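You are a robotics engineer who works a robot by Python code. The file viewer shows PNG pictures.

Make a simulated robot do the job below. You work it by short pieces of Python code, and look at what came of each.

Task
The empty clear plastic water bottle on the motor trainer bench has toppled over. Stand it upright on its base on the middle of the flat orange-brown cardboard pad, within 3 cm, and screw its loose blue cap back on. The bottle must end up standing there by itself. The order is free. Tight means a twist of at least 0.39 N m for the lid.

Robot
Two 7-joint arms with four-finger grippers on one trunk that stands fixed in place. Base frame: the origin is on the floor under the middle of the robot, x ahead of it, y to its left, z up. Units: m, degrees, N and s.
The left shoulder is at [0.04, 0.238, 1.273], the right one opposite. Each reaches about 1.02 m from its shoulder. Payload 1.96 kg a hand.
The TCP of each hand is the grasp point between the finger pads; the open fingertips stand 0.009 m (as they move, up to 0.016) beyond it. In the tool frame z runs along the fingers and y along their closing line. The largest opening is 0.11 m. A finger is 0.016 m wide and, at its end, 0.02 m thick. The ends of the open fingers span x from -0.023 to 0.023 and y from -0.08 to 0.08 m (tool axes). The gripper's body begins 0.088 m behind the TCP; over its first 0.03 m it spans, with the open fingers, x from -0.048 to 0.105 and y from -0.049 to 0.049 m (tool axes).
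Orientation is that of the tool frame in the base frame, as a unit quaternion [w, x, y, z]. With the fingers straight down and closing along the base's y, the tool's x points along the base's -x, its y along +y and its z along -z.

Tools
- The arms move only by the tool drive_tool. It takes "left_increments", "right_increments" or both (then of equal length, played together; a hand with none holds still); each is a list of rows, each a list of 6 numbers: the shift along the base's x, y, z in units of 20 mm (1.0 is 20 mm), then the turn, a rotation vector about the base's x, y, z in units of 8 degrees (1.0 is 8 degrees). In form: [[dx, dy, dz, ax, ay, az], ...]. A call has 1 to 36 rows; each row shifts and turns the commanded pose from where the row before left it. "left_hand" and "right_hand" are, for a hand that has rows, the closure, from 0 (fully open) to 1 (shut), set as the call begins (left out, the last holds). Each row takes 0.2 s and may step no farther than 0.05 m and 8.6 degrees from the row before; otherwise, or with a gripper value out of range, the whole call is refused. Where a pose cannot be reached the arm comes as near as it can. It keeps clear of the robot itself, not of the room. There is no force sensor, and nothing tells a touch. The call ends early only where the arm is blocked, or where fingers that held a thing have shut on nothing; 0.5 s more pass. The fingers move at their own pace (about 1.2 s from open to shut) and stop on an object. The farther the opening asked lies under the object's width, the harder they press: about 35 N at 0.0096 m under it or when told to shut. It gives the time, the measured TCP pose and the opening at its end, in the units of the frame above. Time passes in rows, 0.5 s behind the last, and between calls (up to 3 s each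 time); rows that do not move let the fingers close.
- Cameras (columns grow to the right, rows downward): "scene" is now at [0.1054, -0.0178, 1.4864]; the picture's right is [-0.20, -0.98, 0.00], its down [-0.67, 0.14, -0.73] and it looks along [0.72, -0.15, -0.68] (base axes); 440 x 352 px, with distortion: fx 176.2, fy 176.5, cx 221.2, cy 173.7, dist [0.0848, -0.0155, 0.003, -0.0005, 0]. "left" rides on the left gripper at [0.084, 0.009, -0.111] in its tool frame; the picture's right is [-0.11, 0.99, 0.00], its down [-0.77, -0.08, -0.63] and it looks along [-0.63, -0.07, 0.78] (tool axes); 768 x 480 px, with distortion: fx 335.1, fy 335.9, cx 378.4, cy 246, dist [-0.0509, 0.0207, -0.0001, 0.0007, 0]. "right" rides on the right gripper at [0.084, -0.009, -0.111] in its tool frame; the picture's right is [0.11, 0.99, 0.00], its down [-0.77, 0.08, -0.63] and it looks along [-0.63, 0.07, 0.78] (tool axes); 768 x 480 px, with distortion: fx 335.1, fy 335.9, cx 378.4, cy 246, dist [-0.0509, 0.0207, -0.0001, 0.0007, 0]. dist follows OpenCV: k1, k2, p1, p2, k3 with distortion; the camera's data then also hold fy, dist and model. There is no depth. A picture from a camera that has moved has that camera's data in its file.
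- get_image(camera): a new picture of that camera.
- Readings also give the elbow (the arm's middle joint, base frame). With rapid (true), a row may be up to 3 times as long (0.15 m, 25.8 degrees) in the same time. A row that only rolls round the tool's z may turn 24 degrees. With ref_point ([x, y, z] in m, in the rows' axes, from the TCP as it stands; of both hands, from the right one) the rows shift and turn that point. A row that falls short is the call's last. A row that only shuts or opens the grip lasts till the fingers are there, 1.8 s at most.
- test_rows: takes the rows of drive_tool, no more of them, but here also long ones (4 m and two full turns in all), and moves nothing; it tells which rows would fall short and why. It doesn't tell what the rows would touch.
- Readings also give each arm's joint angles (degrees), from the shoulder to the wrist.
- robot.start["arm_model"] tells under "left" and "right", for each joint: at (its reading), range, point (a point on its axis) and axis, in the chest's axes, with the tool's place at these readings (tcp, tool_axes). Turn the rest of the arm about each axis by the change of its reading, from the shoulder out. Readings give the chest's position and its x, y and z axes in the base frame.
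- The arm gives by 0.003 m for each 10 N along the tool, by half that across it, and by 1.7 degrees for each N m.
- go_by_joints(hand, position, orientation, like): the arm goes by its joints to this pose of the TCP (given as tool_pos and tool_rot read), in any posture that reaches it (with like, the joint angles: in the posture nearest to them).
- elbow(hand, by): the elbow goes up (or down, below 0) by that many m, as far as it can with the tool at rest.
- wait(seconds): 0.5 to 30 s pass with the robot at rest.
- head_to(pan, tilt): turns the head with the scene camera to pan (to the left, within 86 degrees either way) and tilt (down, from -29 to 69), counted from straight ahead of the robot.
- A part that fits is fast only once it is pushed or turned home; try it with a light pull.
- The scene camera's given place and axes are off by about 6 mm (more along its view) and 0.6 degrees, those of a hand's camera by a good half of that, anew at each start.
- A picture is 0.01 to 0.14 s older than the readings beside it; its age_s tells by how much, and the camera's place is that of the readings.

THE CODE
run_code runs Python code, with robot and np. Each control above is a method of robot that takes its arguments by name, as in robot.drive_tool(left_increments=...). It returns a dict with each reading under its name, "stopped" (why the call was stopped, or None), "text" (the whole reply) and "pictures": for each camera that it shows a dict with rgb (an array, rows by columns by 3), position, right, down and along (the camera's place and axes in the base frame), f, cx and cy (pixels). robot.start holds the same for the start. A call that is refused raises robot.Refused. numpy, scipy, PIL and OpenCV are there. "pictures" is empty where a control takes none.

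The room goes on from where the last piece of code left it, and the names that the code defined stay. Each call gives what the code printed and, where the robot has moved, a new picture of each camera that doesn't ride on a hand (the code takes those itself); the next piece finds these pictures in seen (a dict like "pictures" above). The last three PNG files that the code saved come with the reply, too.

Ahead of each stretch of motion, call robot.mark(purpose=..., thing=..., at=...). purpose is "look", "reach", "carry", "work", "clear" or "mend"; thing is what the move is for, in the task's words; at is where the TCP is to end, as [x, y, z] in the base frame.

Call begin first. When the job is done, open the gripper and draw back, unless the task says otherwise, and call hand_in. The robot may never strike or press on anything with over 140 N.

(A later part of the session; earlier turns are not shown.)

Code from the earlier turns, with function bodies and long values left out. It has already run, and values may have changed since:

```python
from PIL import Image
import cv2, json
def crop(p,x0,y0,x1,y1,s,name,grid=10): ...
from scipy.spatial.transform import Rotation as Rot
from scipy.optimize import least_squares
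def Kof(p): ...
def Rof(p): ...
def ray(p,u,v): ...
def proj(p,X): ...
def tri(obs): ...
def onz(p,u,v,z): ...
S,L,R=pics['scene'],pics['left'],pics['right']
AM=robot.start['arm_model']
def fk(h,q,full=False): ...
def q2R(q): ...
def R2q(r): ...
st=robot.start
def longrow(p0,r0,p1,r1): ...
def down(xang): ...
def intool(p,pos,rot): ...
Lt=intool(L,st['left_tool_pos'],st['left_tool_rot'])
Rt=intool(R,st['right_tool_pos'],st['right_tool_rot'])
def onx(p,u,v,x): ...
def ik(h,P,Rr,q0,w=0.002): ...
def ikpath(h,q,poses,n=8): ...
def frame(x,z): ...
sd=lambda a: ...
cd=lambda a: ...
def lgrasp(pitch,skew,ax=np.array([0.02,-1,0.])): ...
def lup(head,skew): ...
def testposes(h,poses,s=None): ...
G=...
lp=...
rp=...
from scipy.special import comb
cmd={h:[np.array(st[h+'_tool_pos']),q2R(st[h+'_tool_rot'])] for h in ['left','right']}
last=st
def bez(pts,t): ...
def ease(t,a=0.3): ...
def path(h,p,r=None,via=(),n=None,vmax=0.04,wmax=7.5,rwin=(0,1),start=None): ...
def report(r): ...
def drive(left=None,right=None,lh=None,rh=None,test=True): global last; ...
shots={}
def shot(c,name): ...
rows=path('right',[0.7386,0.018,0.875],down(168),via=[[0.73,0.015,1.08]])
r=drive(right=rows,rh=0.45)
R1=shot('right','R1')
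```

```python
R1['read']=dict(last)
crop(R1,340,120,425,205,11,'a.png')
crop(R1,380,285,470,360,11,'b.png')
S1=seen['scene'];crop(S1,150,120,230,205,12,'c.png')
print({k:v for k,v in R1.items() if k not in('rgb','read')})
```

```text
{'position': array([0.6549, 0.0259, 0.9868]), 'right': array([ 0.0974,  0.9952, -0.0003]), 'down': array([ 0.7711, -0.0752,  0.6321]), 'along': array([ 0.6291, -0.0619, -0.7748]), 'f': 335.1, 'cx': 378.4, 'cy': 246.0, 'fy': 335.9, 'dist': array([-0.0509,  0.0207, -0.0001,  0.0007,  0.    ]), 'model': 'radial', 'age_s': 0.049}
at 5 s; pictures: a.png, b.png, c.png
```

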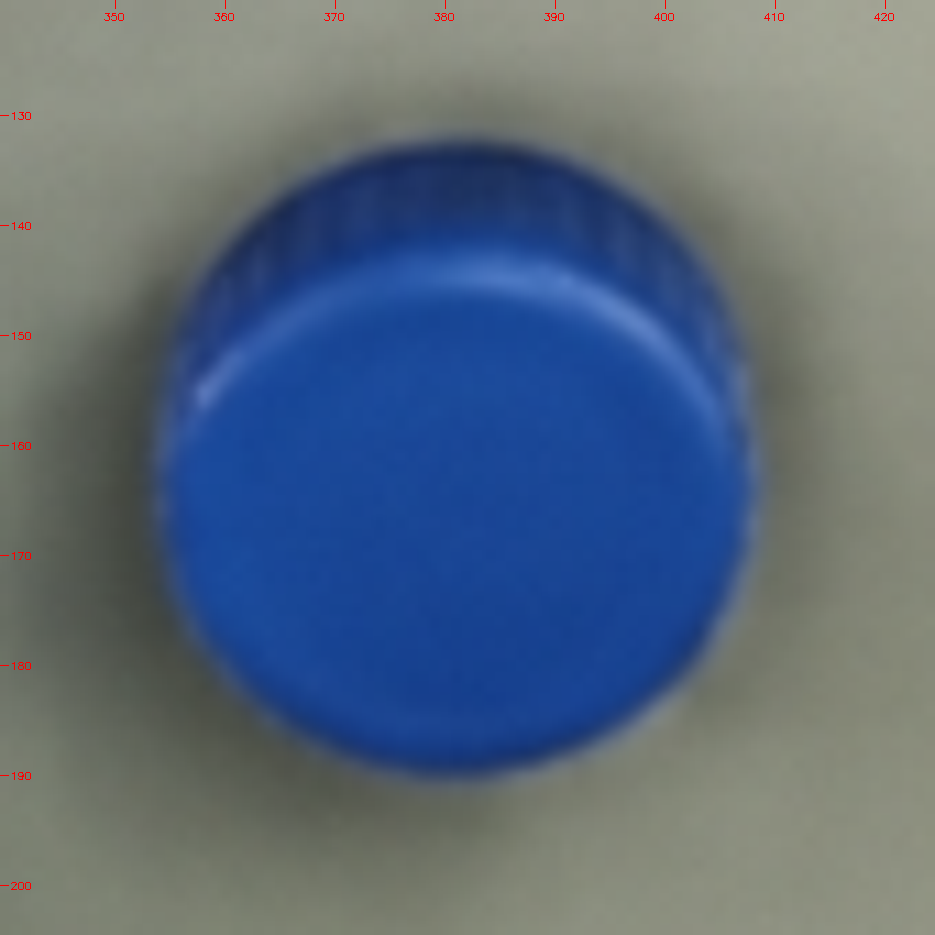

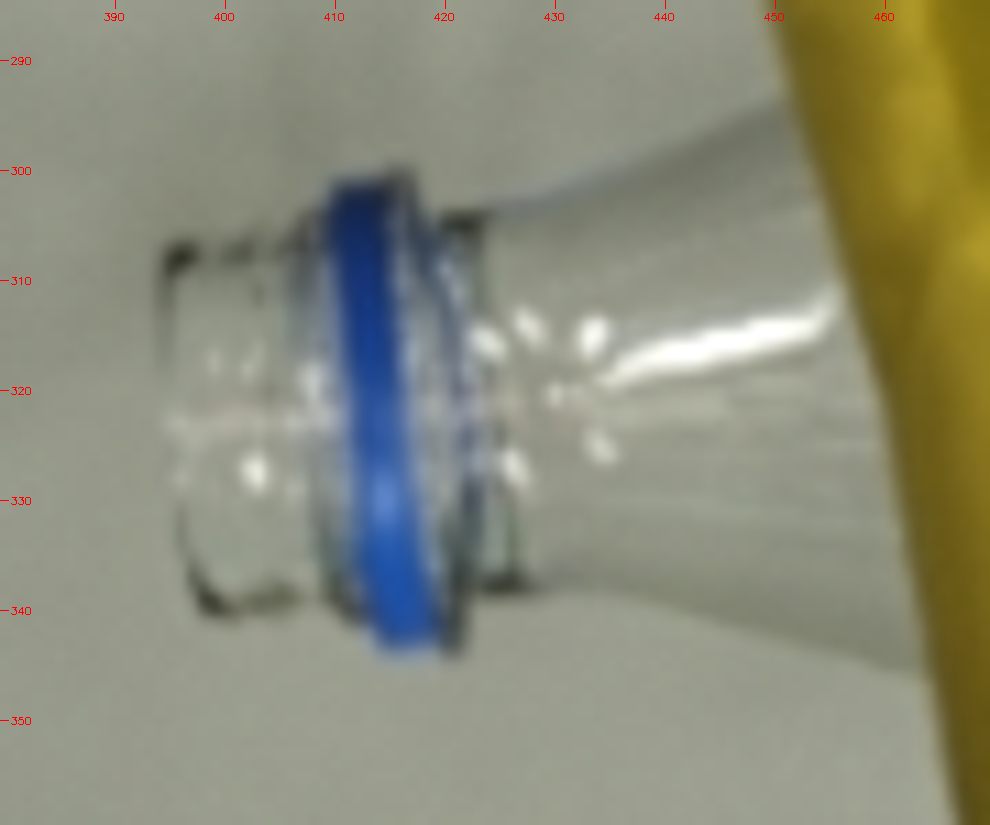

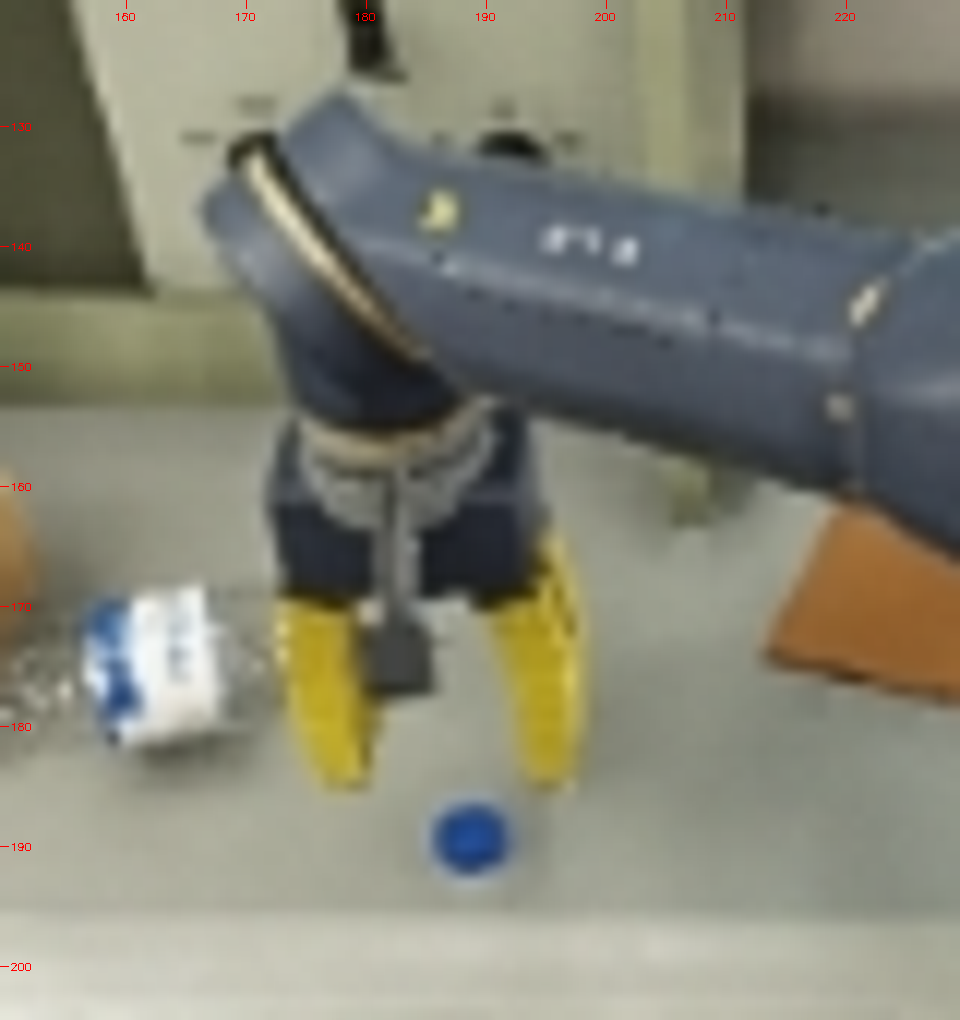

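```python
def bluecontour(p,c,rad,s=8,thr=None):
    x0,y0=int(c[0]-rad),int(c[1]-rad);a=p['rgb'][y0:y0+2*rad,x0:x0+2*rad].astype(np.float32)
    a=cv2.resize(a,None,fx=s,fy=s,interpolation=cv2.INTER_CUBIC)
    b=(a[...,2]-a[...,0])/(a[...,2]+a[...,0]+20)
    rch=a[...,0]
    m0=b>0.25
    ring=cv2.dilate(m0.astype(np.uint8),np.ones((7*s,7*s)))>0
    ring&=~(cv2.dilate(m0.astype(np.uint8),np.ones((4*s,4*s)))>0)
    bg=cv2.GaussianBlur(rch*ring,(0,0),3*s)/(cv2.GaussianBlur(ring.astype(np.float32),(0,0),3*s)+1e-9)
    fg=np.median(rch[m0]); m=((rch<(bg+fg)/2)&(b>0.03))|(b>0.4)
    cs,_=cv2.findContours(m.astype(np.uint8),cv2.RETR_EXTERNAL,cv2.CHAIN_APPROX_NONE)
    c=max(cs,key=cv2.contourArea)[:,0].astype(float)
    return (c+0.5)/s-0.5+[x0,y0]
DIRS=np.array([[cd(a),sd(a)] for a in range(0,360,15)])
TH=np.radians(np.arange(0,360,3))
def circ(c,r,ax=(0,0,1)):
    ax=np.array(ax,float);ax/=np.linalg.norm(ax);u=np.cross(ax,[1,0,0] if abs(ax[0])<.9 else [0,1,0]);u/=np.linalg.norm(u);v=np.cross(ax,u)
    return np.array(c)+r*(np.outer(np.cos(TH),u)+np.outer(np.sin(TH),v))
def capmodel(c,r,h,ax=np.array([0,0,1.])):
    c=np.array(c);return np.vstack([circ(c,r,ax),circ(c+ax*(h-0.0015),r,ax),circ(c+ax*(h-0.0004),r-0.0005,ax),circ(c+ax*h,r-0.0015,ax)])
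sup=lambda P:(P@DIRS.T).max(0)
capobs=[(R1,bluecontour(R1,(381,161),42)),(R,bluecontour(R,(416,235),16)),(L,bluecontour(L,(297,224),16)),(S,bluecontour(S,(189,189),8))]
for p,c in capobs: print(c.min(0),c.max(0))
def pert(p,d):
    Rm=Rof(p);q=dict(p);q['position']=p['position']+Rm@d[:3];Rn=Rm@Rot.from_rotvec(d[3:]).as_matrix()
    q['right'],q['down'],q['along']=Rn.T;return q
def f(x):
    M=capmodel(x[:3],x[3],x[4]);res=[]
    for i,(p,c) in enumerate(capobs):
        e=sup(proj(p,M))-sup(c)
        res.append(e if i==0 else e-e.mean())
    return np.concatenate(res)
s=least_squares(f,[0.74,0.019,0.8,0.016,0.012],x_scale=0.001);print(s.x,s.fun.reshape(4,-1).round(1))
print('ring',tri([(L,308.3,270),(R,409.8,284),(S,184.2,171.4),(R1,414.2,322.3)]))
```

```text
[354.5625 132.3125] [407.6875 190.1875]
[408.3125 227.5625] [423.4375 242.4375]
[289.1875 216.5625] [303.9375 231.1875]
[185.6875 186.6875] [191.9375 192.3125]
[0.7379 0.0191 0.8036 0.015  0.0126] [[ 0.1  0.2  0.  -0.1 -0.  -0.  -0.1  0.   0.   0.3  0.5  0.7  0.7 -0.3 -0.1 -0.1 -0.1 -0.  -0.1 -0.3 -0.3 -0.4 -0.5 -0.3]
 [ 0.9  0.7  0.5  0.4  0.2  0.1  0.  -0.1 -0.3 -0.3 -0.5 -0.9 -0.8 -0.8 -0.6 -0.3 -0.1  0.   0.3  0.3  0.3  0.3  0.3  0.4]
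 [ 0.4  0.1  0.1 -0.1 -0.3 -0.5 -0.7 -0.6 -0.7 -0.6 -0.5 -0.5 -0.3 -0.2 -0.   0.2  0.4  0.4  0.4  0.6  0.7  0.7  0.6  0.5]
 [ 0.1  0.  -0.1 -0.1 -0.2 -0.2 -0.2 -0.3 -0.2 -0.2 -0.3 -0.3 -0.3 -0.2 -0.   0.1  0.1  0.3  0.4  0.3  0.4  0.4  0.4  0.2]]
ring (array([0.8534, 0.0328, 0.8344]), [array([ 0.5, -0.8]), array([ 0.1, -0.1]), array([ 0.2, -0.3]), array([0.4, 1.4])])
at 5 s; pictures: none, as the robot has not moved
```

```python
def crop2(p,boxes,s,name,grid=10):
    ims=[]
    for b in boxes: crop(p,*b,s,'_t.jpg.bmp',grid);ims.append(np.array(Image.open('_t.jpg.bmp')))
    Image.fromarray(np.hstack(ims)).save(name)
crop2(R1,[(235,145,325,265),(435,165,525,285)],8,'a.png')
crop2(R,[(155,145,255,265),(500,180,610,300)],7,'b.png')
crop2(L,[(150,185,260,305),(505,150,610,270)],7,'c.png')
```

```text
at 5 s; pictures: a.png, b.png, c.png
```

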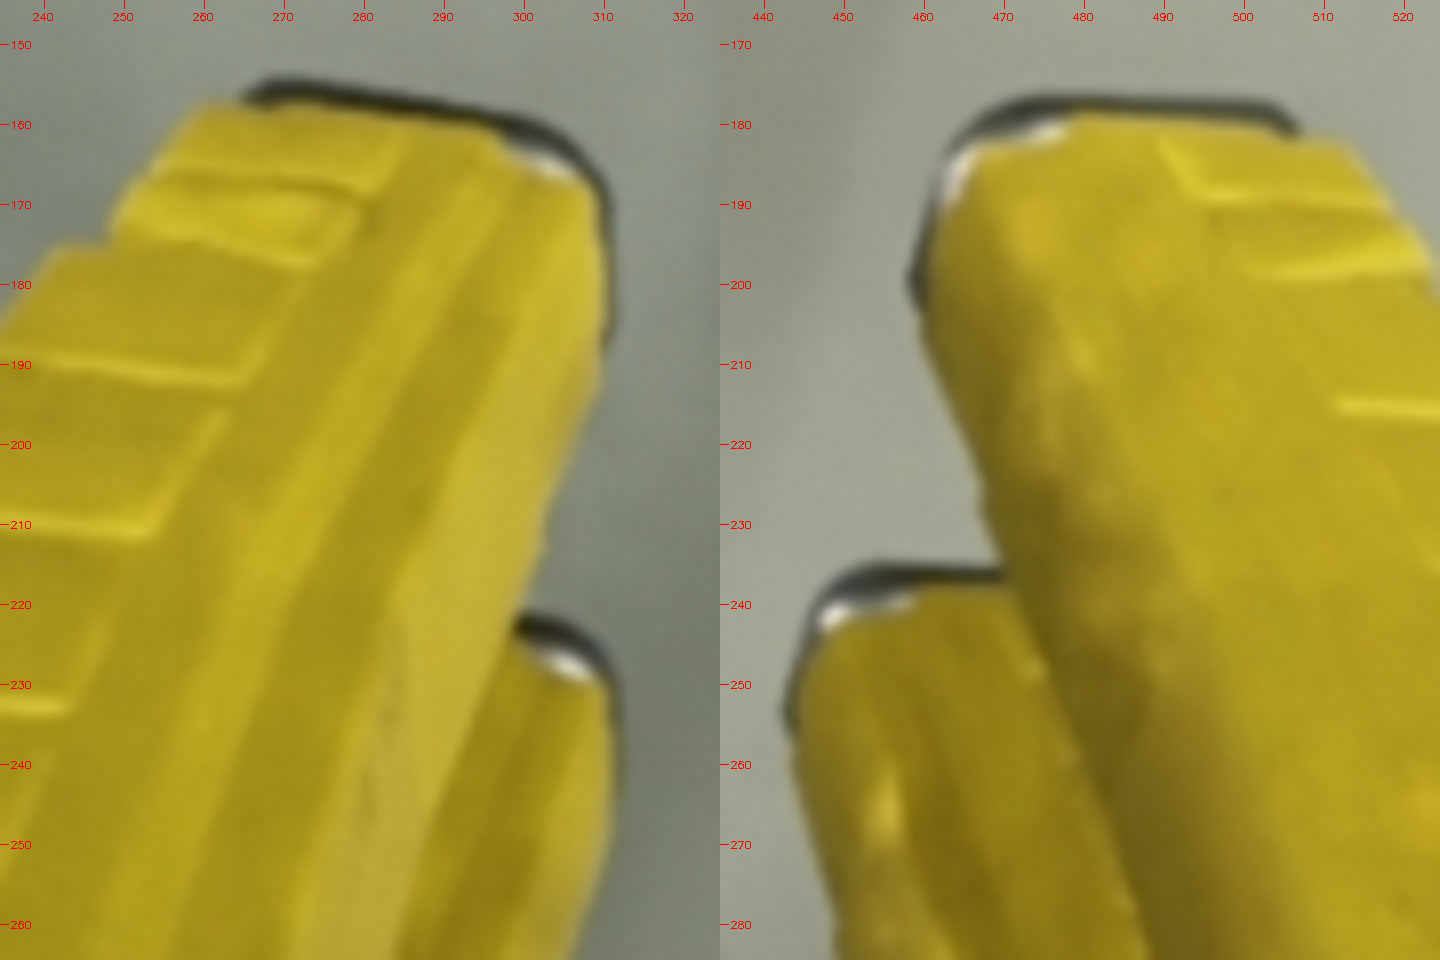

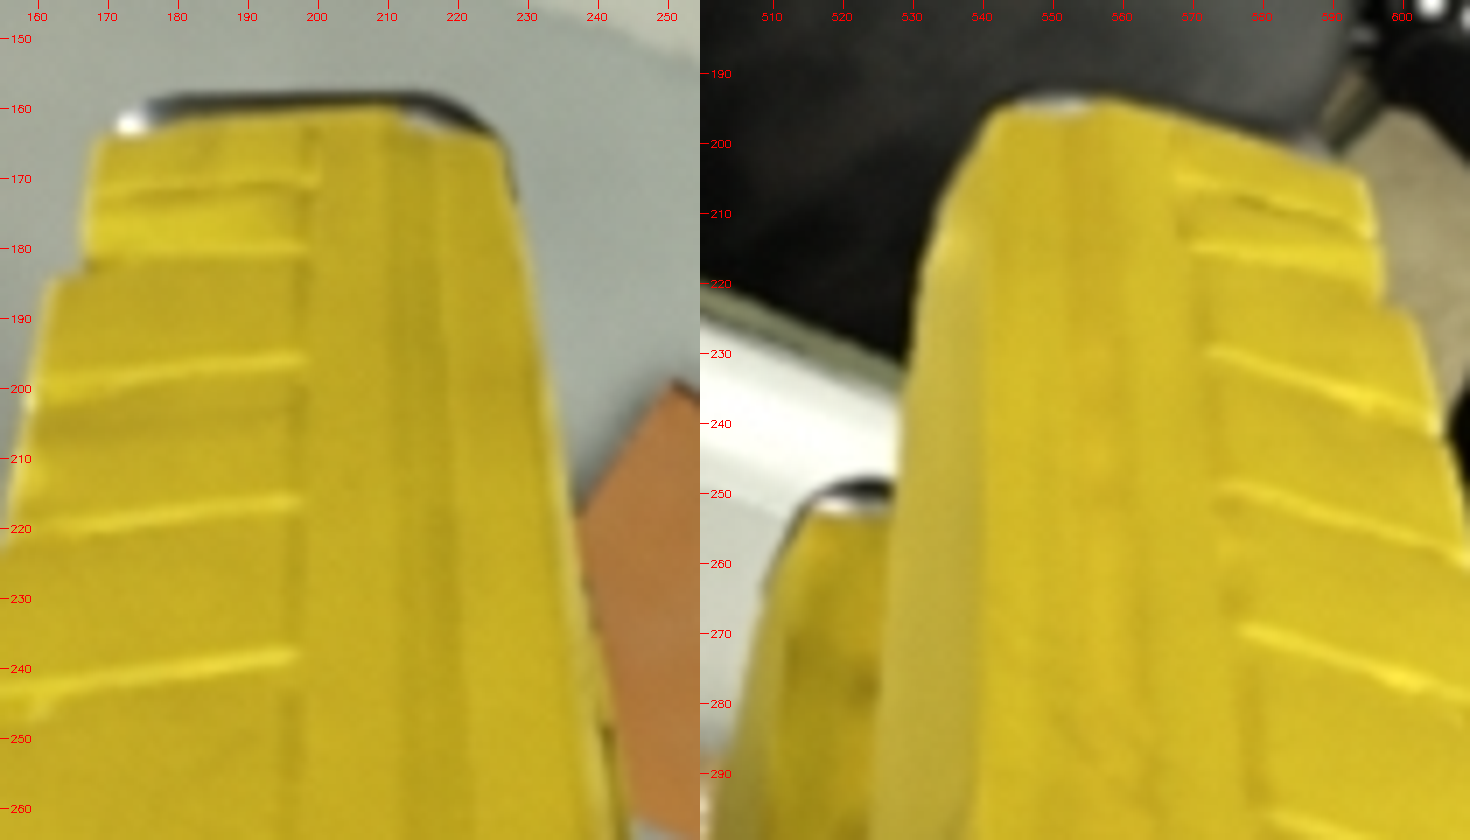

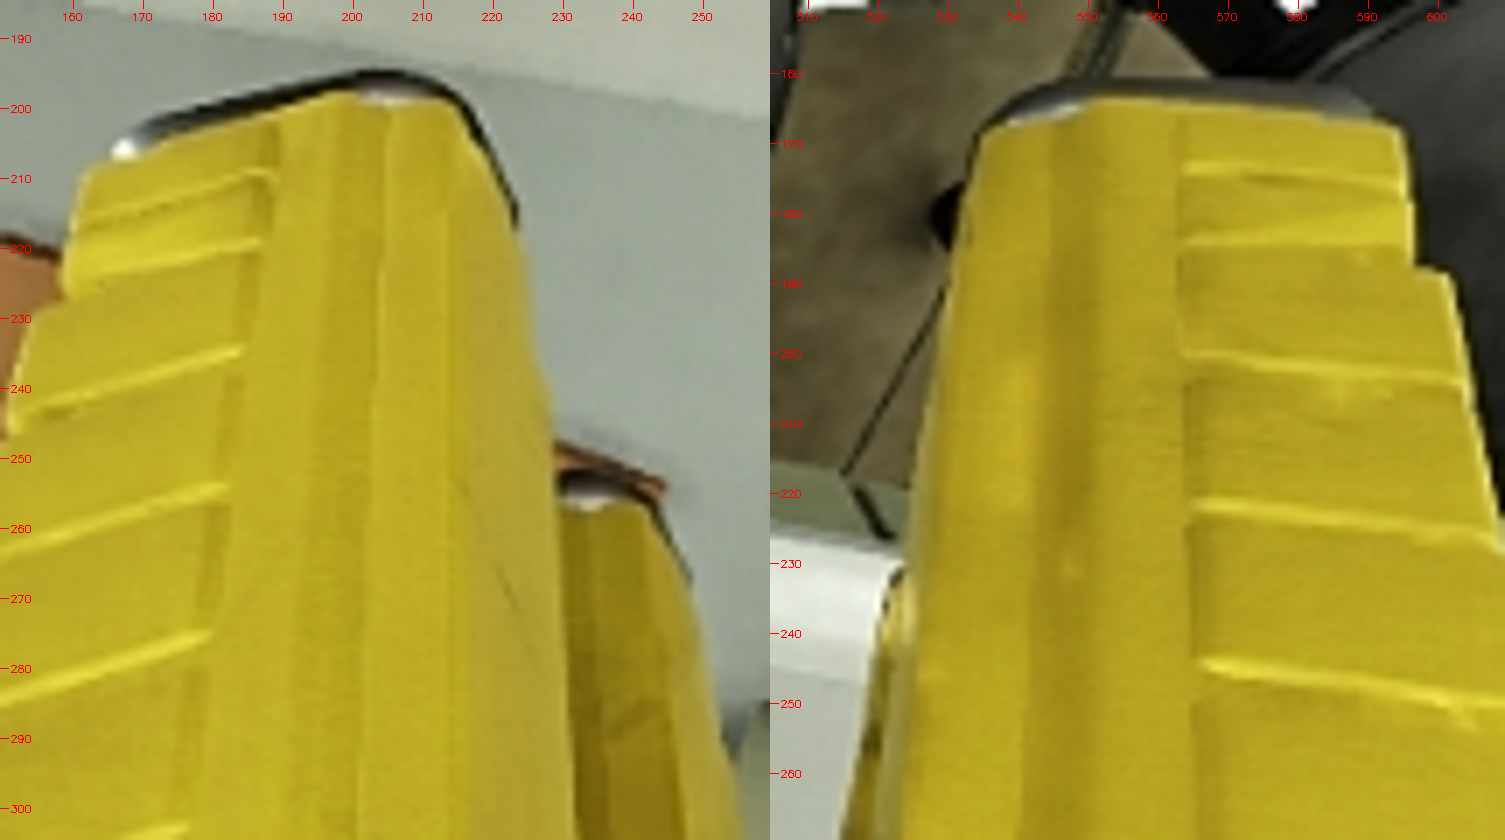

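```python
R1t=intool(R1,last['right_tool_pos'],last['right_tool_rot']);print(R1t['position'],R1t['right'],R1t['down'],R1t['along']);print(Rt['position'],Rt['right'],Rt['down'],Rt['along']);print(Lt['position'],Lt['right'],Lt['down'],Lt['along'])
CT={}
m=np.array([1,-1,1])
CT['right']={k:R[k] for k in ['f','fy','cx','cy','dist']};CT['left']=dict(CT['right'])
CT['right'].update(position=np.array([0.084,-0.009,-0.111]),right=(R1t['right']+Rt['right']-m*Lt['right'])/3,down=(R1t['down']+Rt['down']+m*Lt['down'])/3,along=(R1t['along']+Rt['along']+m*Lt['along'])/3)
CT['left'].update(position=CT['right']['position']*m,right=-m*CT['right']['right'],down=m*CT['right']['down'],along=m*CT['right']['along'])
for z in [0.006,0.01,0.013]:
  print(z)
  for uv in [(307.5,168.5),(466.5,183.5),(309,230),(448,244),(259.5,157.5),(513,183)]: print(uv,onz(CT['right'],*uv,z))
for z in [0.003]:
  for uv in [(226,165),(542,196),(515,253.5),(168.5,164),(594.5,205)]: print('R',uv,onz(CT['right'],*uv,z))
  for uv in [(535,168),(214,200),(242,258),(594.5,168),(162,209)]: print('L',uv,onz(CT['left'],*uv,z))
```

```text
[ 0.084  -0.0095 -0.1118] [0.1065 0.9943 0.0023] [-0.7727  0.0843 -0.629 ] [-0.6256  0.0652  0.7773]
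[ 0.0831 -0.0084 -0.1117] [ 0.1068  0.9942 -0.001 ] [-0.7704  0.082  -0.6322] [-0.6285  0.0683  0.7748]
[ 0.0842  0.0104 -0.1112] [-0.1069  0.9943 -0.0009] [-0.7734 -0.0837 -0.6282] [-0.6247 -0.0665  0.778 ]
0.006
(307.5, 168.5) [ 0.0244 -0.0298  0.006 ]
(466.5, 183.5) [0.0247 0.032  0.006 ]
(309, 230) [-0.0047 -0.0299  0.006 ]
(448, 244) [-0.0059  0.0319  0.006 ]
(259.5, 157.5) [ 0.0271 -0.0477  0.006 ]
(513, 183) [0.027  0.0502 0.006 ]
0.01
(307.5, 168.5) [ 0.0224 -0.0305  0.01  ]
(466.5, 183.5) [0.0226 0.0334 0.01  ]
(309, 230) [-0.0077 -0.0306  0.01  ]
(448, 244) [-0.0089  0.0333  0.01  ]
(259.5, 157.5) [ 0.0252 -0.049   0.01  ]
(513, 183) [0.025  0.0523 0.01  ]
0.013
(307.5, 168.5) [ 0.0208 -0.0311  0.013 ]
(466.5, 183.5) [0.0211 0.0345 0.013 ]
(309, 230) [-0.01   -0.0311  0.013 ]
(448, 244) [-0.0112  0.0344  0.013 ]
(259.5, 157.5) [ 0.0237 -0.05    0.013 ]
(513, 183) [0.0235 0.0538 0.013 ]
R (226, 165) [ 0.0243 -0.0595  0.003 ]
R (542, 196) [0.0242 0.0623 0.003 ]
R (515, 253.5) [-0.0056  0.0623  0.003 ]
R (168.5, 164) [ 0.0226 -0.0811  0.003 ]
R (594.5, 205) [0.0227 0.0854 0.003 ]
L (535, 168) [0.0229 0.0612 0.003 ]
L (214, 200) [ 0.0225 -0.0635  0.003 ]
L (242, 258) [-0.0082 -0.0632  0.003 ]
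L (594.5, 168) [0.0207 0.0837 0.003 ]
L (162, 209) [ 0.0209 -0.0868  0.003 ]
at 5 s; pictures: none, as the robot has not moved
```

```python
from scipy.ndimage import map_coordinates, gaussian_filter
def edgepts(p,a,b,n=8,w=4,fn=None,mode='grad',along=4):
    im=p['rgb'].astype(float);g=fn(im) if fn else im.mean(2)
    a=np.array(a,float);b=np.array(b,float);d=(b-a)/np.linalg.norm(b-a);nr=np.array([-d[1],d[0]]);out=[]
    for t in np.linspace(0.05,0.95,n):
        c=a+(b-a)*t;ss=np.arange(-w,w+.01,0.1)
        pr=np.mean([map_coordinates(g,[c[1]+ss*nr[1]+k*d[1],c[0]+ss*nr[0]+k*d[0]],order=1,mode='nearest') for k in np.arange(-along,along+.1)],0)
        pr=gaussian_filter(pr,5,mode='nearest')
        i=np.argmax(abs(np.gradient(pr))) if mode=='grad' else np.argmin(pr)
        out.append(c+ss[i]*nr)
    return np.array(out)
rb=lambda im:im[...,0]-im[...,2]
blue=lambda im:im[...,2]
views={'S':S,'L':L,'R':R,'R1':R1}
lines={ # name -> view -> points
 'bench':{'R1':np.vstack([edgepts(R1,(0,37),(380,85)),edgepts(R1,(380,85),(765,142))]),'L':np.vstack([edgepts(L,(10,159),(275,205.5)),edgepts(L,(275,205.5),(515,245))]),'R':np.vstack([edgepts(R,(85,91),(420,220)),edgepts(R,(420,220),(505,252),4)])},
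 'padnear':{'R1':edgepts(R1,(2,219),(165,266),fn=blue),'R':edgepts(R,(253,199),(340,254),fn=blue),'S':edgepts(S,(216,175.2),(249,182.3),w=2.5,fn=blue,along=2)},
 'padfar':{'R1':edgepts(R1,(2,336),(125,361),fn=blue),'R':edgepts(R,(250,263.5),(300,291),fn=blue),'S':edgepts(S,(224,159),(253,164.5),w=2.5,fn=blue,along=2)},
 'padleft':{'R':edgepts(R,(339,260),(308,290),fn=blue),'S':edgepts(S,(214.5,171.5),(220,160.5),4,w=2.5,fn=blue,along=2)},
 'padright':{'R':edgepts(R,(248,202.5),(239.5,214.5),3,fn=blue,along=2),'S':edgepts(S,(251.9,180),(255.2,167),4,w=2.5,fn=blue,along=2),'L':edgepts(L,(148.6,223),(144.7,252),4,w=2.5,fn=blue,along=2)}}
for v in ['R1','R','L']:
    a=cv2.resize(views[v]['rgb'],None,fx=2,fy=2,interpolation=cv2.INTER_CUBIC)
    for ln in lines.values():
        for u in ln.get(v,[]): cv2.circle(a,tuple(((u+.5)*2).astype(int)),2,(255,0,0),-1)
    Image.fromarray(a).save(v+'_l.png')
```

```text
at 5 s; pictures: R1_l.png, R_l.png, L_l.png
```

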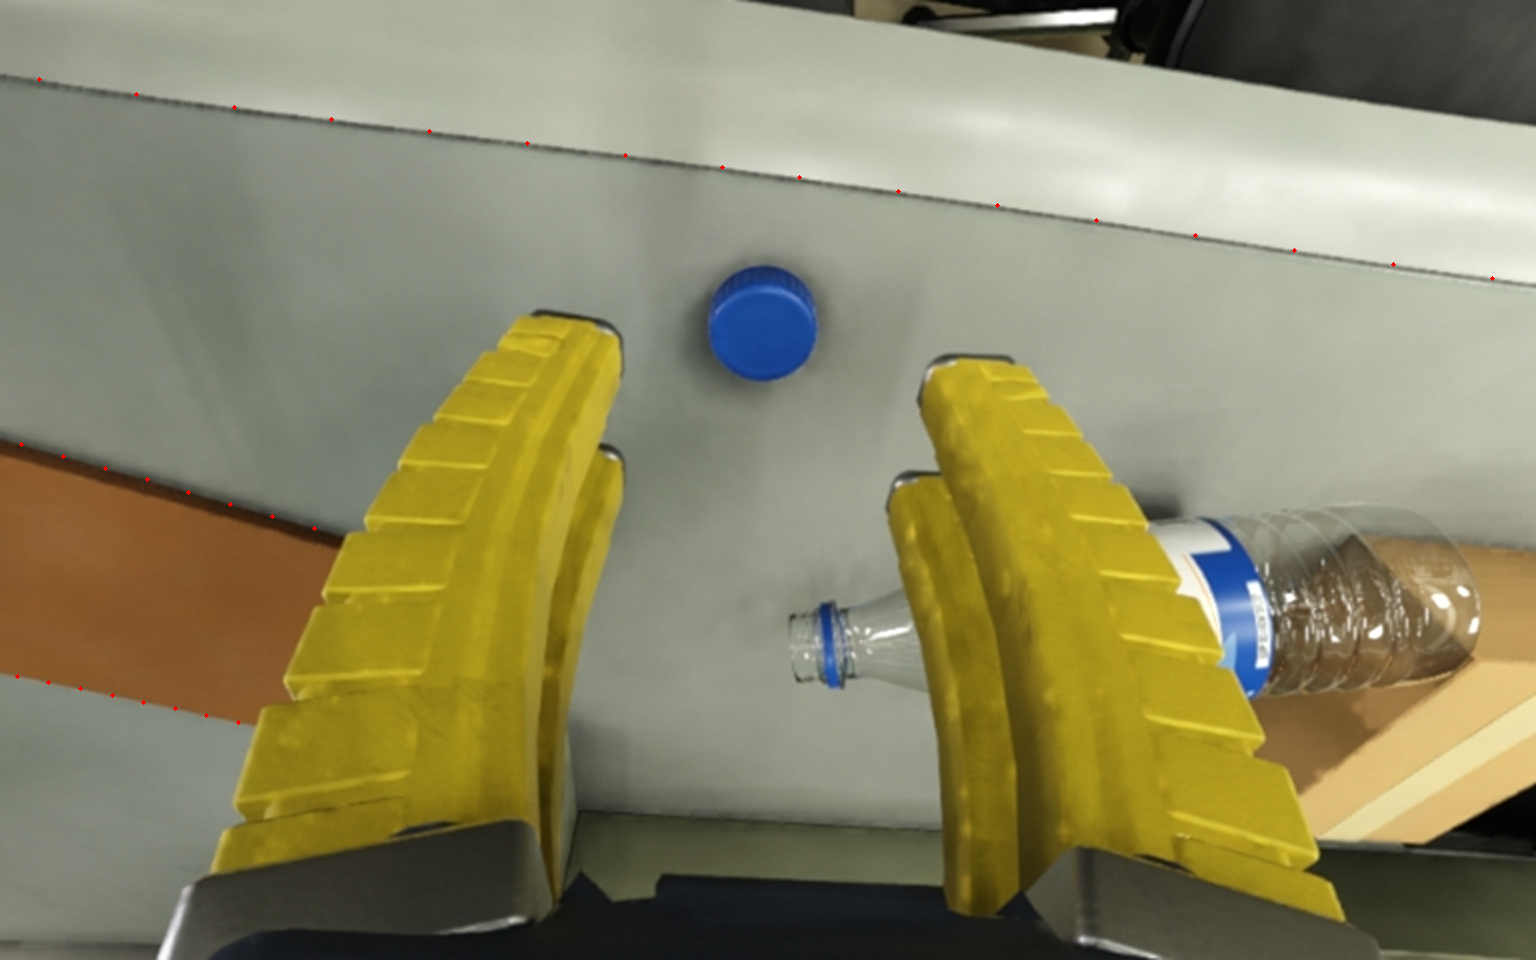

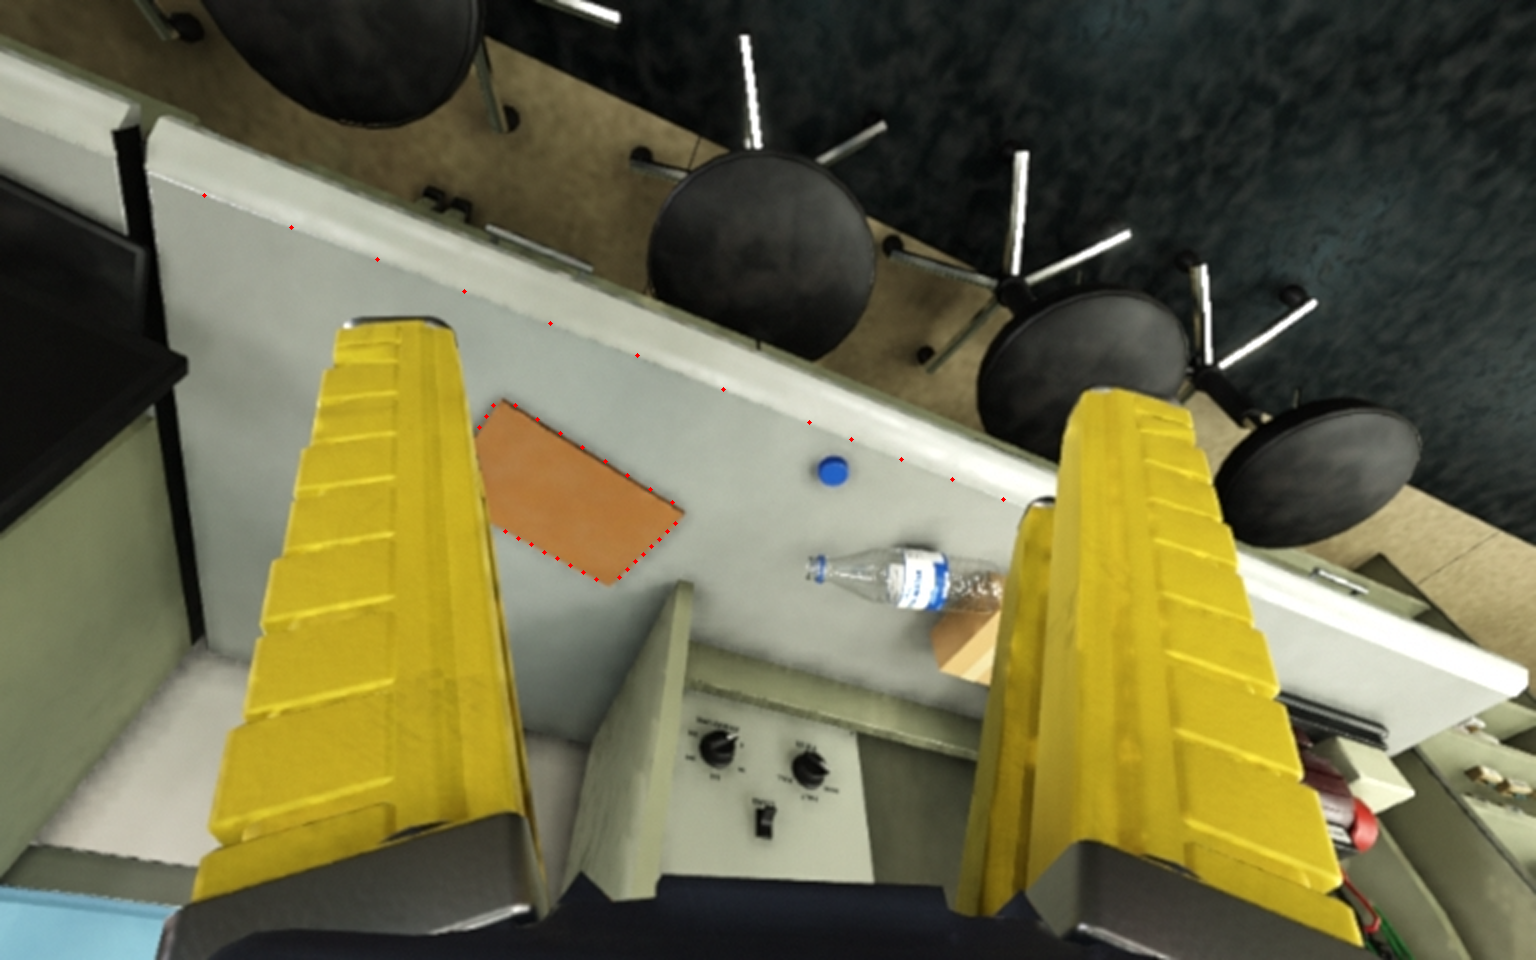

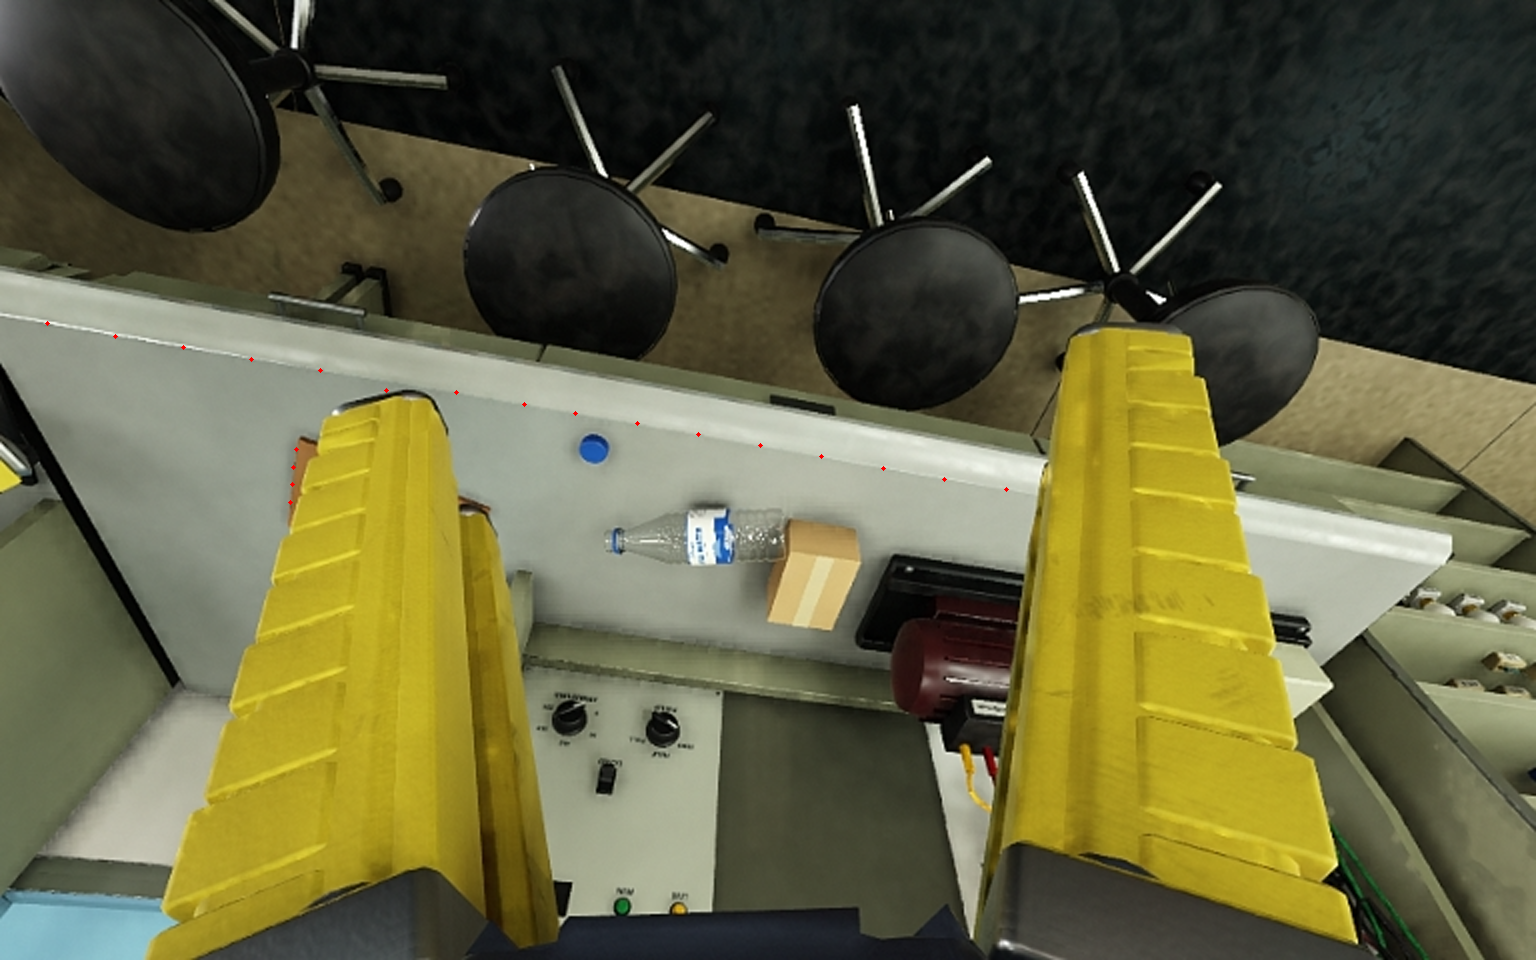

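```python
pts={'ring':[('L',308.3,270),('R',409.8,284),('S',184.2,171.4),('R1',414.2,322.3)],
 'box':[('L',383.5,310),('R',469.5,335),('S',150,159)],
 'box2':[('L',394,275.5),('S',143.5,174),('R1',737,328)],
 'post':[('L',262,285),('R',342.5,290.5)],
 'k1':[('L',285,358),('R',359,373),('S',192.3,134)],'k2':[('L',331,363.5),('R',404,383),('S',172,134)],
 'leg1':[('L',278.5,33.5),('R',510.5,75.5),('S',149.8,300.5)],'leg2':[('L',355.5,57.5),('R',565,116),('S',108.3,297)],'leg3':[('L',425.5,52.5),('R',600.3,132),('S',79,300.8)]}
pk=list(pts)
P0=np.array([tri([(views[v],u,w) for v,u,w in pts[k]])[0] for k in pk]);print(P0)
def pertT(p,Rt_,d):  # offset in tool axes
    q=dict(p);q['position']=p['position']+Rt_.apply(d[:3]);Rn=Rot.from_rotvec(Rt_.apply(d[3:])).as_matrix()@Rof(p);q['right'],q['down'],q['along']=Rn.T;return q
trot={'L':q2R(st['left_tool_rot']),'R':q2R(st['right_tool_rot']),'R1':q2R(R1['read']['right_tool_rot']),'S':Rot.identity()}
mount={'L':0,'R':1,'R1':1,'S':2};vk=list(views)
capc=dict(zip(['R1','R','L','S'],[c for _,c in capobs]))
def unpack(x):
    g=x[:11];M=x[11:29].reshape(3,6);N=x[29:53].reshape(4,6);P=x[53:].reshape(-1,3)
    V={v:pertT(views[v],trot[v],M[mount[v]]+N[i]) for i,v in enumerate(vk)};return g,M,N,P,V
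def f(x):
    g,M,N,P,V=unpack(x);zt,px,py,yaw,w,l,th,cx,cy,cr,ch=g;res=[]
    u=np.array([np.cos(yaw),np.sin(yaw),0]);v=np.array([-np.sin(yaw),np.cos(yaw),0]);c=np.array([px,py,zt]);up=np.array([0,0,th])
    LN={'padnear':(c-u*w/2,v),'padfar':(c+u*w/2+up,v),'padleft':(c+v*l/2,u),'padright':(c-v*l/2+up,u)}
    for k,(a,d) in LN.items():
        for vv,U in lines[k].items():
            aa=a+up*(k=='padleft' and (V[vv]['position']-a)@v<0)-up*(k=='padright' and (V[vv]['position']-a)@v<0)
            n=np.cross(aa-V[vv]['position'],d);n/=np.linalg.norm(n)
            res.append((rays[k,vv]@Rof(V[vv]).T)@n*V[vv]['f']/0.3/np.sqrt(len(U)/2))
    Mo=capmodel([cx,cy,zt],cr,ch)
    for vv,cc in capc.items():
        e=sup(proj(V[vv],Mo))-sup(cc);res.append((e if vv=='R1' else e-e.mean())/0.8)
    for i,k in enumerate(pk):
        for vv,a,b in pts[k]: res.append((proj(V[vv],P[i])[0]-[a,b])/(0.3 if k=='ring' else 0.6))
    sg=np.array([.002]*3+[np.radians(.22)]*3)
    res+= [(M[0]-[0,.0013,0,0,0,0])/sg,(M[1]-[0,-.0014,0,0,0,0])/sg,M[2]/sg/1.9,(N/np.array([.0005]*3+[np.radians(.12)]*3)).ravel()]
    return np.concatenate(res)
rays={(k,vv):np.array([Rof(views[vv]).T@ray(views[vv],*uv)[1] for uv in U]) for k in lines for vv,U in lines[k].items()}
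x0=np.r_[0.8,0.842,-0.255,np.radians(-29),0.15,0.22,0.004,0.739,0.019,0.015,0.012,np.zeros(42),P0.ravel()]
s=least_squares(f,x0,x_scale=0.001,loss='soft_l1',f_scale=1.5)
g,M,N,P,V=unpack(s.x);sig=np.sqrt(np.diag(np.linalg.inv(s.jac.T@s.jac)))
print(g,'\n',sig[:11],'\n',M,'\n',sig[11:29].reshape(3,6),'\n',N,'\n',P,s.cost,len(s.fun))
print('cam R1',V['R1']['position'],V['R1']['position'][2]-g[0])
```

```text
[[ 0.8534  0.0328  0.8344]
 [ 0.9688  0.2115  0.8618]
 [ 0.8482  0.2357  0.8599]
 [ 0.9364 -0.1085  0.8036]
 [ 1.0625 -0.042   0.9381]
 [ 1.089   0.0742  0.9367]
 [ 0.3566  0.093   0.8606]
 [ 0.3911  0.2017  0.8597]
 [ 0.4112  0.3125  0.7974]]
[ 0.8212  0.8236 -0.2578 -0.4962  0.1478  0.2209  0.0074  0.721   0.0145  0.0154  0.0133] 
 [0.0059 0.0052 0.0042 0.008  0.0025 0.0012 0.0021 0.0048 0.0043 0.0003 0.0012] 
 [[-0.0028  0.0065  0.0026 -0.0025 -0.0031  0.0424]
 [ 0.0162 -0.0091 -0.0237  0.0008  0.0055 -0.0089]
 [ 0.0022 -0.0024 -0.0045 -0.0087 -0.0061 -0.0006]] 
 [[0.003  0.0045 0.0029 0.004  0.0042 0.0101]
 [0.0044 0.0045 0.0057 0.0034 0.0035 0.0063]
 [0.0037 0.0038 0.0047 0.0056 0.0056 0.0051]] 
 [[ 0.     -0.     -0.0001 -0.0006 -0.0004 -0.    ]
 [-0.0001  0.0002  0.0001 -0.0007 -0.0008  0.002 ]
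 [-0.     -0.0002 -0.0002  0.002  -0.0001 -0.0136]
 [ 0.0002  0.0001  0.     -0.0016  0.0014  0.0019]] 
 [[ 0.8214  0.0281  0.8658]
 [ 0.9111  0.192   0.9101]
 [ 0.8162  0.2199  0.8897]
 [ 0.8982 -0.109   0.8379]
 [ 1.     -0.0455  0.9785]
 [ 1.0176  0.0619  0.9825]
 [ 0.3716  0.0599  0.8209]
 [ 0.4124  0.1749  0.8215]
 [ 0.4245  0.2956  0.7426]] 759.1745541979365 263
cam R1 [0.6369 0.0203 1.0104] 0.18918708149116392
at 5 s; pictures: none, as the robot has not moved
```

```python
pts.update({'leg1':[('L',425.5,52.5),('R',510.5,75.5),('S',149.8,300.5)],'leg2':[('L',494,80),('R',565,116),('S',108.3,297)],'leg3':[('L',539,86),('R',600.3,132),('S',79,300.8)],'leg4':[('L',278.5,33.5),('R',372,17.5),('S',229,292.5)],'leg5':[('L',609,92),('R',657,150.5),('S',28,311)]})
pk=list(pts)
P0=np.array([tri([(views[v],u,w) for v,u,w in pts[k]])[0] for k in pk])
x0=np.r_[0.8,0.842,-0.255,np.radians(-29),0.15,0.22,0.004,0.739,0.019,0.015,0.012,np.zeros(42),P0.ravel()]
s=least_squares(f,x0,x_scale=0.001,loss='soft_l1',f_scale=1.5)
g,M,N,P,V=unpack(s.x);sig=np.sqrt(np.diag(np.linalg.inv(s.jac.T@s.jac)))
print(g,'\n',sig[:11],'\n',M,'\n',sig[11:29].reshape(3,6),'\n',N,'\n',P,s.cost,len(s.fun))
print('cam R1',V['R1']['position'],V['R1']['position'][2]-g[0])
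print(fk('right',last['right_joint angles'])[0],fk('right',st['right_joint angles'])[0])
```

```text
[ 0.7997  0.8389 -0.2568 -0.5113  0.148   0.2209  0.0078  0.7399  0.018   0.0153  0.013 ] 
 [0.0025 0.0026 0.002  0.0061 0.0022 0.0011 0.0017 0.002  0.0017 0.0003 0.0012] 
 [[-0.0004  0.001   0.0003  0.0003  0.0023  0.    ]
 [-0.0008 -0.0011 -0.0001  0.0003  0.0013 -0.002 ]
 [-0.0054 -0.0003  0.0011  0.0027 -0.0033 -0.0066]] 
 [[0.0017 0.0017 0.0016 0.0028 0.0027 0.0027]
 [0.0017 0.0016 0.0016 0.0027 0.0026 0.0029]
 [0.0036 0.0027 0.0025 0.0032 0.0038 0.0038]] 
 [[-0.0001 -0.      0.      0.0002 -0.0003 -0.0005]
 [-0.     -0.      0.      0.0001  0.0007  0.    ]
 [-0.      0.      0.      0.0012  0.0002 -0.001 ]
 [-0.     -0.     -0.     -0.0011  0.0001  0.0004]] 
 [[ 0.8539  0.0319  0.833 ]
 [ 0.9685  0.2107  0.861 ]
 [ 0.848   0.2356  0.8592]
 [ 0.937  -0.1086  0.801 ]
 [ 1.0635 -0.0428  0.9363]
 [ 1.0904  0.0728  0.9349]
 [ 0.5163  0.371   0.0695]
 [ 0.6044  0.6318  0.0769]
 [ 0.6329  0.814   0.0595]
 [ 0.4456 -0.1417  0.0726]
 [ 0.6528  1.0902  0.0633]] 13.182767484718209 275
cam R1 [0.6555 0.0246 0.9869] 0.18717993172091096
[0.739  0.0162 0.8775] [ 0.4287 -0.1235  1.2447]
at 5 s; pictures: none, as the robot has not moved
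```

```python
MOUNT={'left':M[0].copy(),'right':M[1].copy(),'scene':M[2]+N[0]}
robot.mark(purpose='reach',thing='blue cap',at=[0.7399,0.018,0.818])
r=drive(right=path('right',[0.7394,0.0179,0.8178],down(168),vmax=0.016),rh=0.58)
R2=shot('right','R2');R2['read']=dict(last)
crop(R2,270,150,510,310,5,'a.png')
```

```text
left pos [0.3968 0.205  1.3088] err mm [-0.1  0.   0.1] rot err [0. 0. 0.] open 0.1101 q [116.5, 44.9, -76.9, 122.5, -104.8, 132.7, -139.2]
right pos [0.7409 0.0169 0.8188] err mm [ 1.5 -1.   1. ] rot err [ 0.09 -0.24 -0.17] open 0.0471 q [71.9, -6.5, -89.0, 28.9, -128.3, 90.2, -157.8]
t 6.4 stopped None
at 6 s; pictures: scene, R2.png, a.png
```

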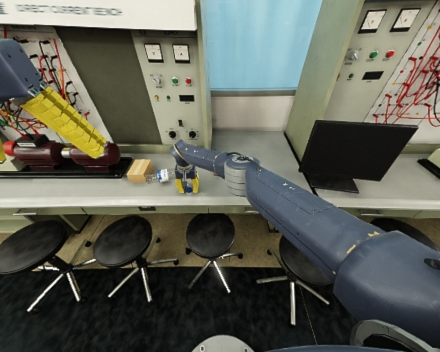

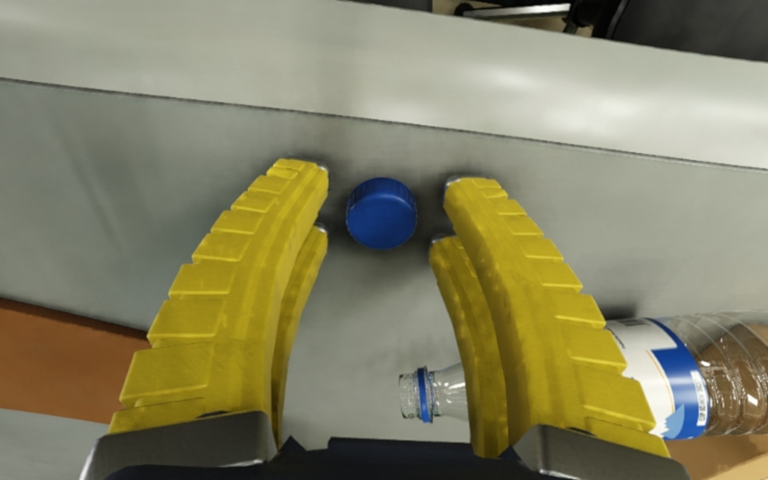

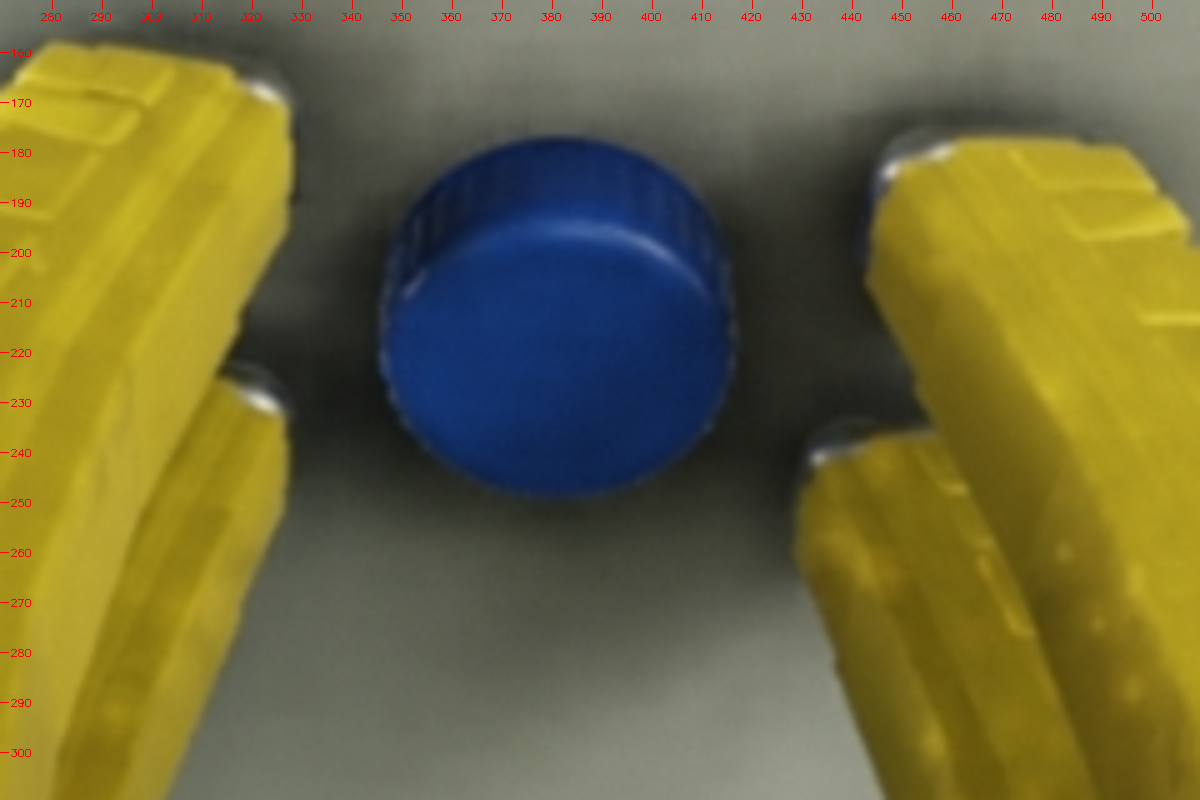

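```python
def bluec2(p,c,rad,s=6,thr=None):
    x0,y0=int(c[0]-rad),int(c[1]-rad);a=p['rgb'][y0:y0+2*rad,x0:x0+2*rad].astype(np.float32)
    a=cv2.resize(a,None,fx=s,fy=s,interpolation=cv2.INTER_CUBIC)
    b=a[...,2]-a[...,0]
    mx=cv2.dilate(b,np.ones((5*s,5*s)));mn=np.maximum(cv2.erode(b,np.ones((5*s,5*s))),-15)
    m=((b>(mx+mn)/2)&(b>8))|(b>45)
    cs,_=cv2.findContours(m.astype(np.uint8),cv2.RETR_EXTERNAL,cv2.CHAIN_APPROX_NONE)
    c=max(cs,key=cv2.contourArea)[:,0].astype(float)
    return (c+0.5)/s-0.5+[x0,y0]
def calib(p,h): return pertT(p,q2R(p['read'][h+'_tool_rot']),MOUNT[h])
CTc={h:pertT(CT[h],Rot.identity(),MOUNT[h]) for h in ['left','right']}
c1=bluec2(R1,(381,161),42);c2=bluec2(R2,(381,213),50)
print(c1.min(0),c1.max(0),c2.min(0),c2.max(0))
ff=lambda x:np.r_[sup(proj(calib(R1,'right'),capmodel(x[:3],x[3],x[4])))-sup(c1),sup(proj(calib(R2,'right'),capmodel(x[:3]+[x[5],x[6],0],x[3],x[4])))-sup(c2),x[5:]/0.002]
s=least_squares(ff,[0.74,0.018,0.8,0.015,0.012,0,0],x_scale=0.001);print(s.x,s.fun.round(1))
for rr in [0.015,0.0153,0.0156]:
    s=least_squares(lambda x:sup(proj(CTc['right'],capmodel(x[:3],rr,x[3],np.array([0,0,-1.]))))-sup(c2),[0,0,0.018,0.012],x_scale=0.001);print(rr,s.x,s.fun.std())
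for z in [0.012,0.014,0.016]:
  print([onz(CTc['right'],*uv,z) for uv in [(326.5,171),(448,186),(325.5,232.5),(433,243)]])
```

```text
[353.75   132.4167] [408.4167 190.0833] [346.0833 177.25  ] [415.75 248.75]
[ 0.7417  0.0178  0.7963  0.0159  0.0121  0.0008 -0.0002] [-0.   0.1  0.2  0.1 -0.   0.1 -0.  -0.  -0.  -0.1 -0.2 -0.1  0.  -0.1 -0.1  0.1 -0.   0.1  0.1 -0.  -0.1 -0.2 -0.4 -0.1  1.   0.6 -0.1  0.  -0.2
 -0.4 -0.2 -0.3  0.1  0.4  0.4  0.1  0.7 -0.6 -0.5 -0.2  0.   0.3  0.5  0.1 -0.1 -0.2 -0.4 -0.7  0.4 -0.1]
0.015 [ 0.0033 -0.0004  0.0159  0.0117] 0.4099258049387422
0.0153 [ 0.0017 -0.0002  0.0184  0.0119] 0.41092877283301166
0.0156 [0.0001 0.     0.021  0.0121] 0.41190188993676086
[array([ 0.0203, -0.0243,  0.012 ]), array([0.019 , 0.0257, 0.012 ]), array([-0.0105, -0.0244,  0.012 ]), array([-0.0112,  0.0258,  0.012 ])]
[array([ 0.0193, -0.0246,  0.014 ]), array([0.018 , 0.0263, 0.014 ]), array([-0.0121, -0.0246,  0.014 ]), array([-0.0127,  0.0264,  0.014 ])]
[array([ 0.0183, -0.0248,  0.016 ]), array([0.017 , 0.0269, 0.016 ]), array([-0.0136, -0.0249,  0.016 ]), array([-0.0142,  0.027 ,  0.016 ])]
at 6 s; pictures: none, as the robot has not moved
```

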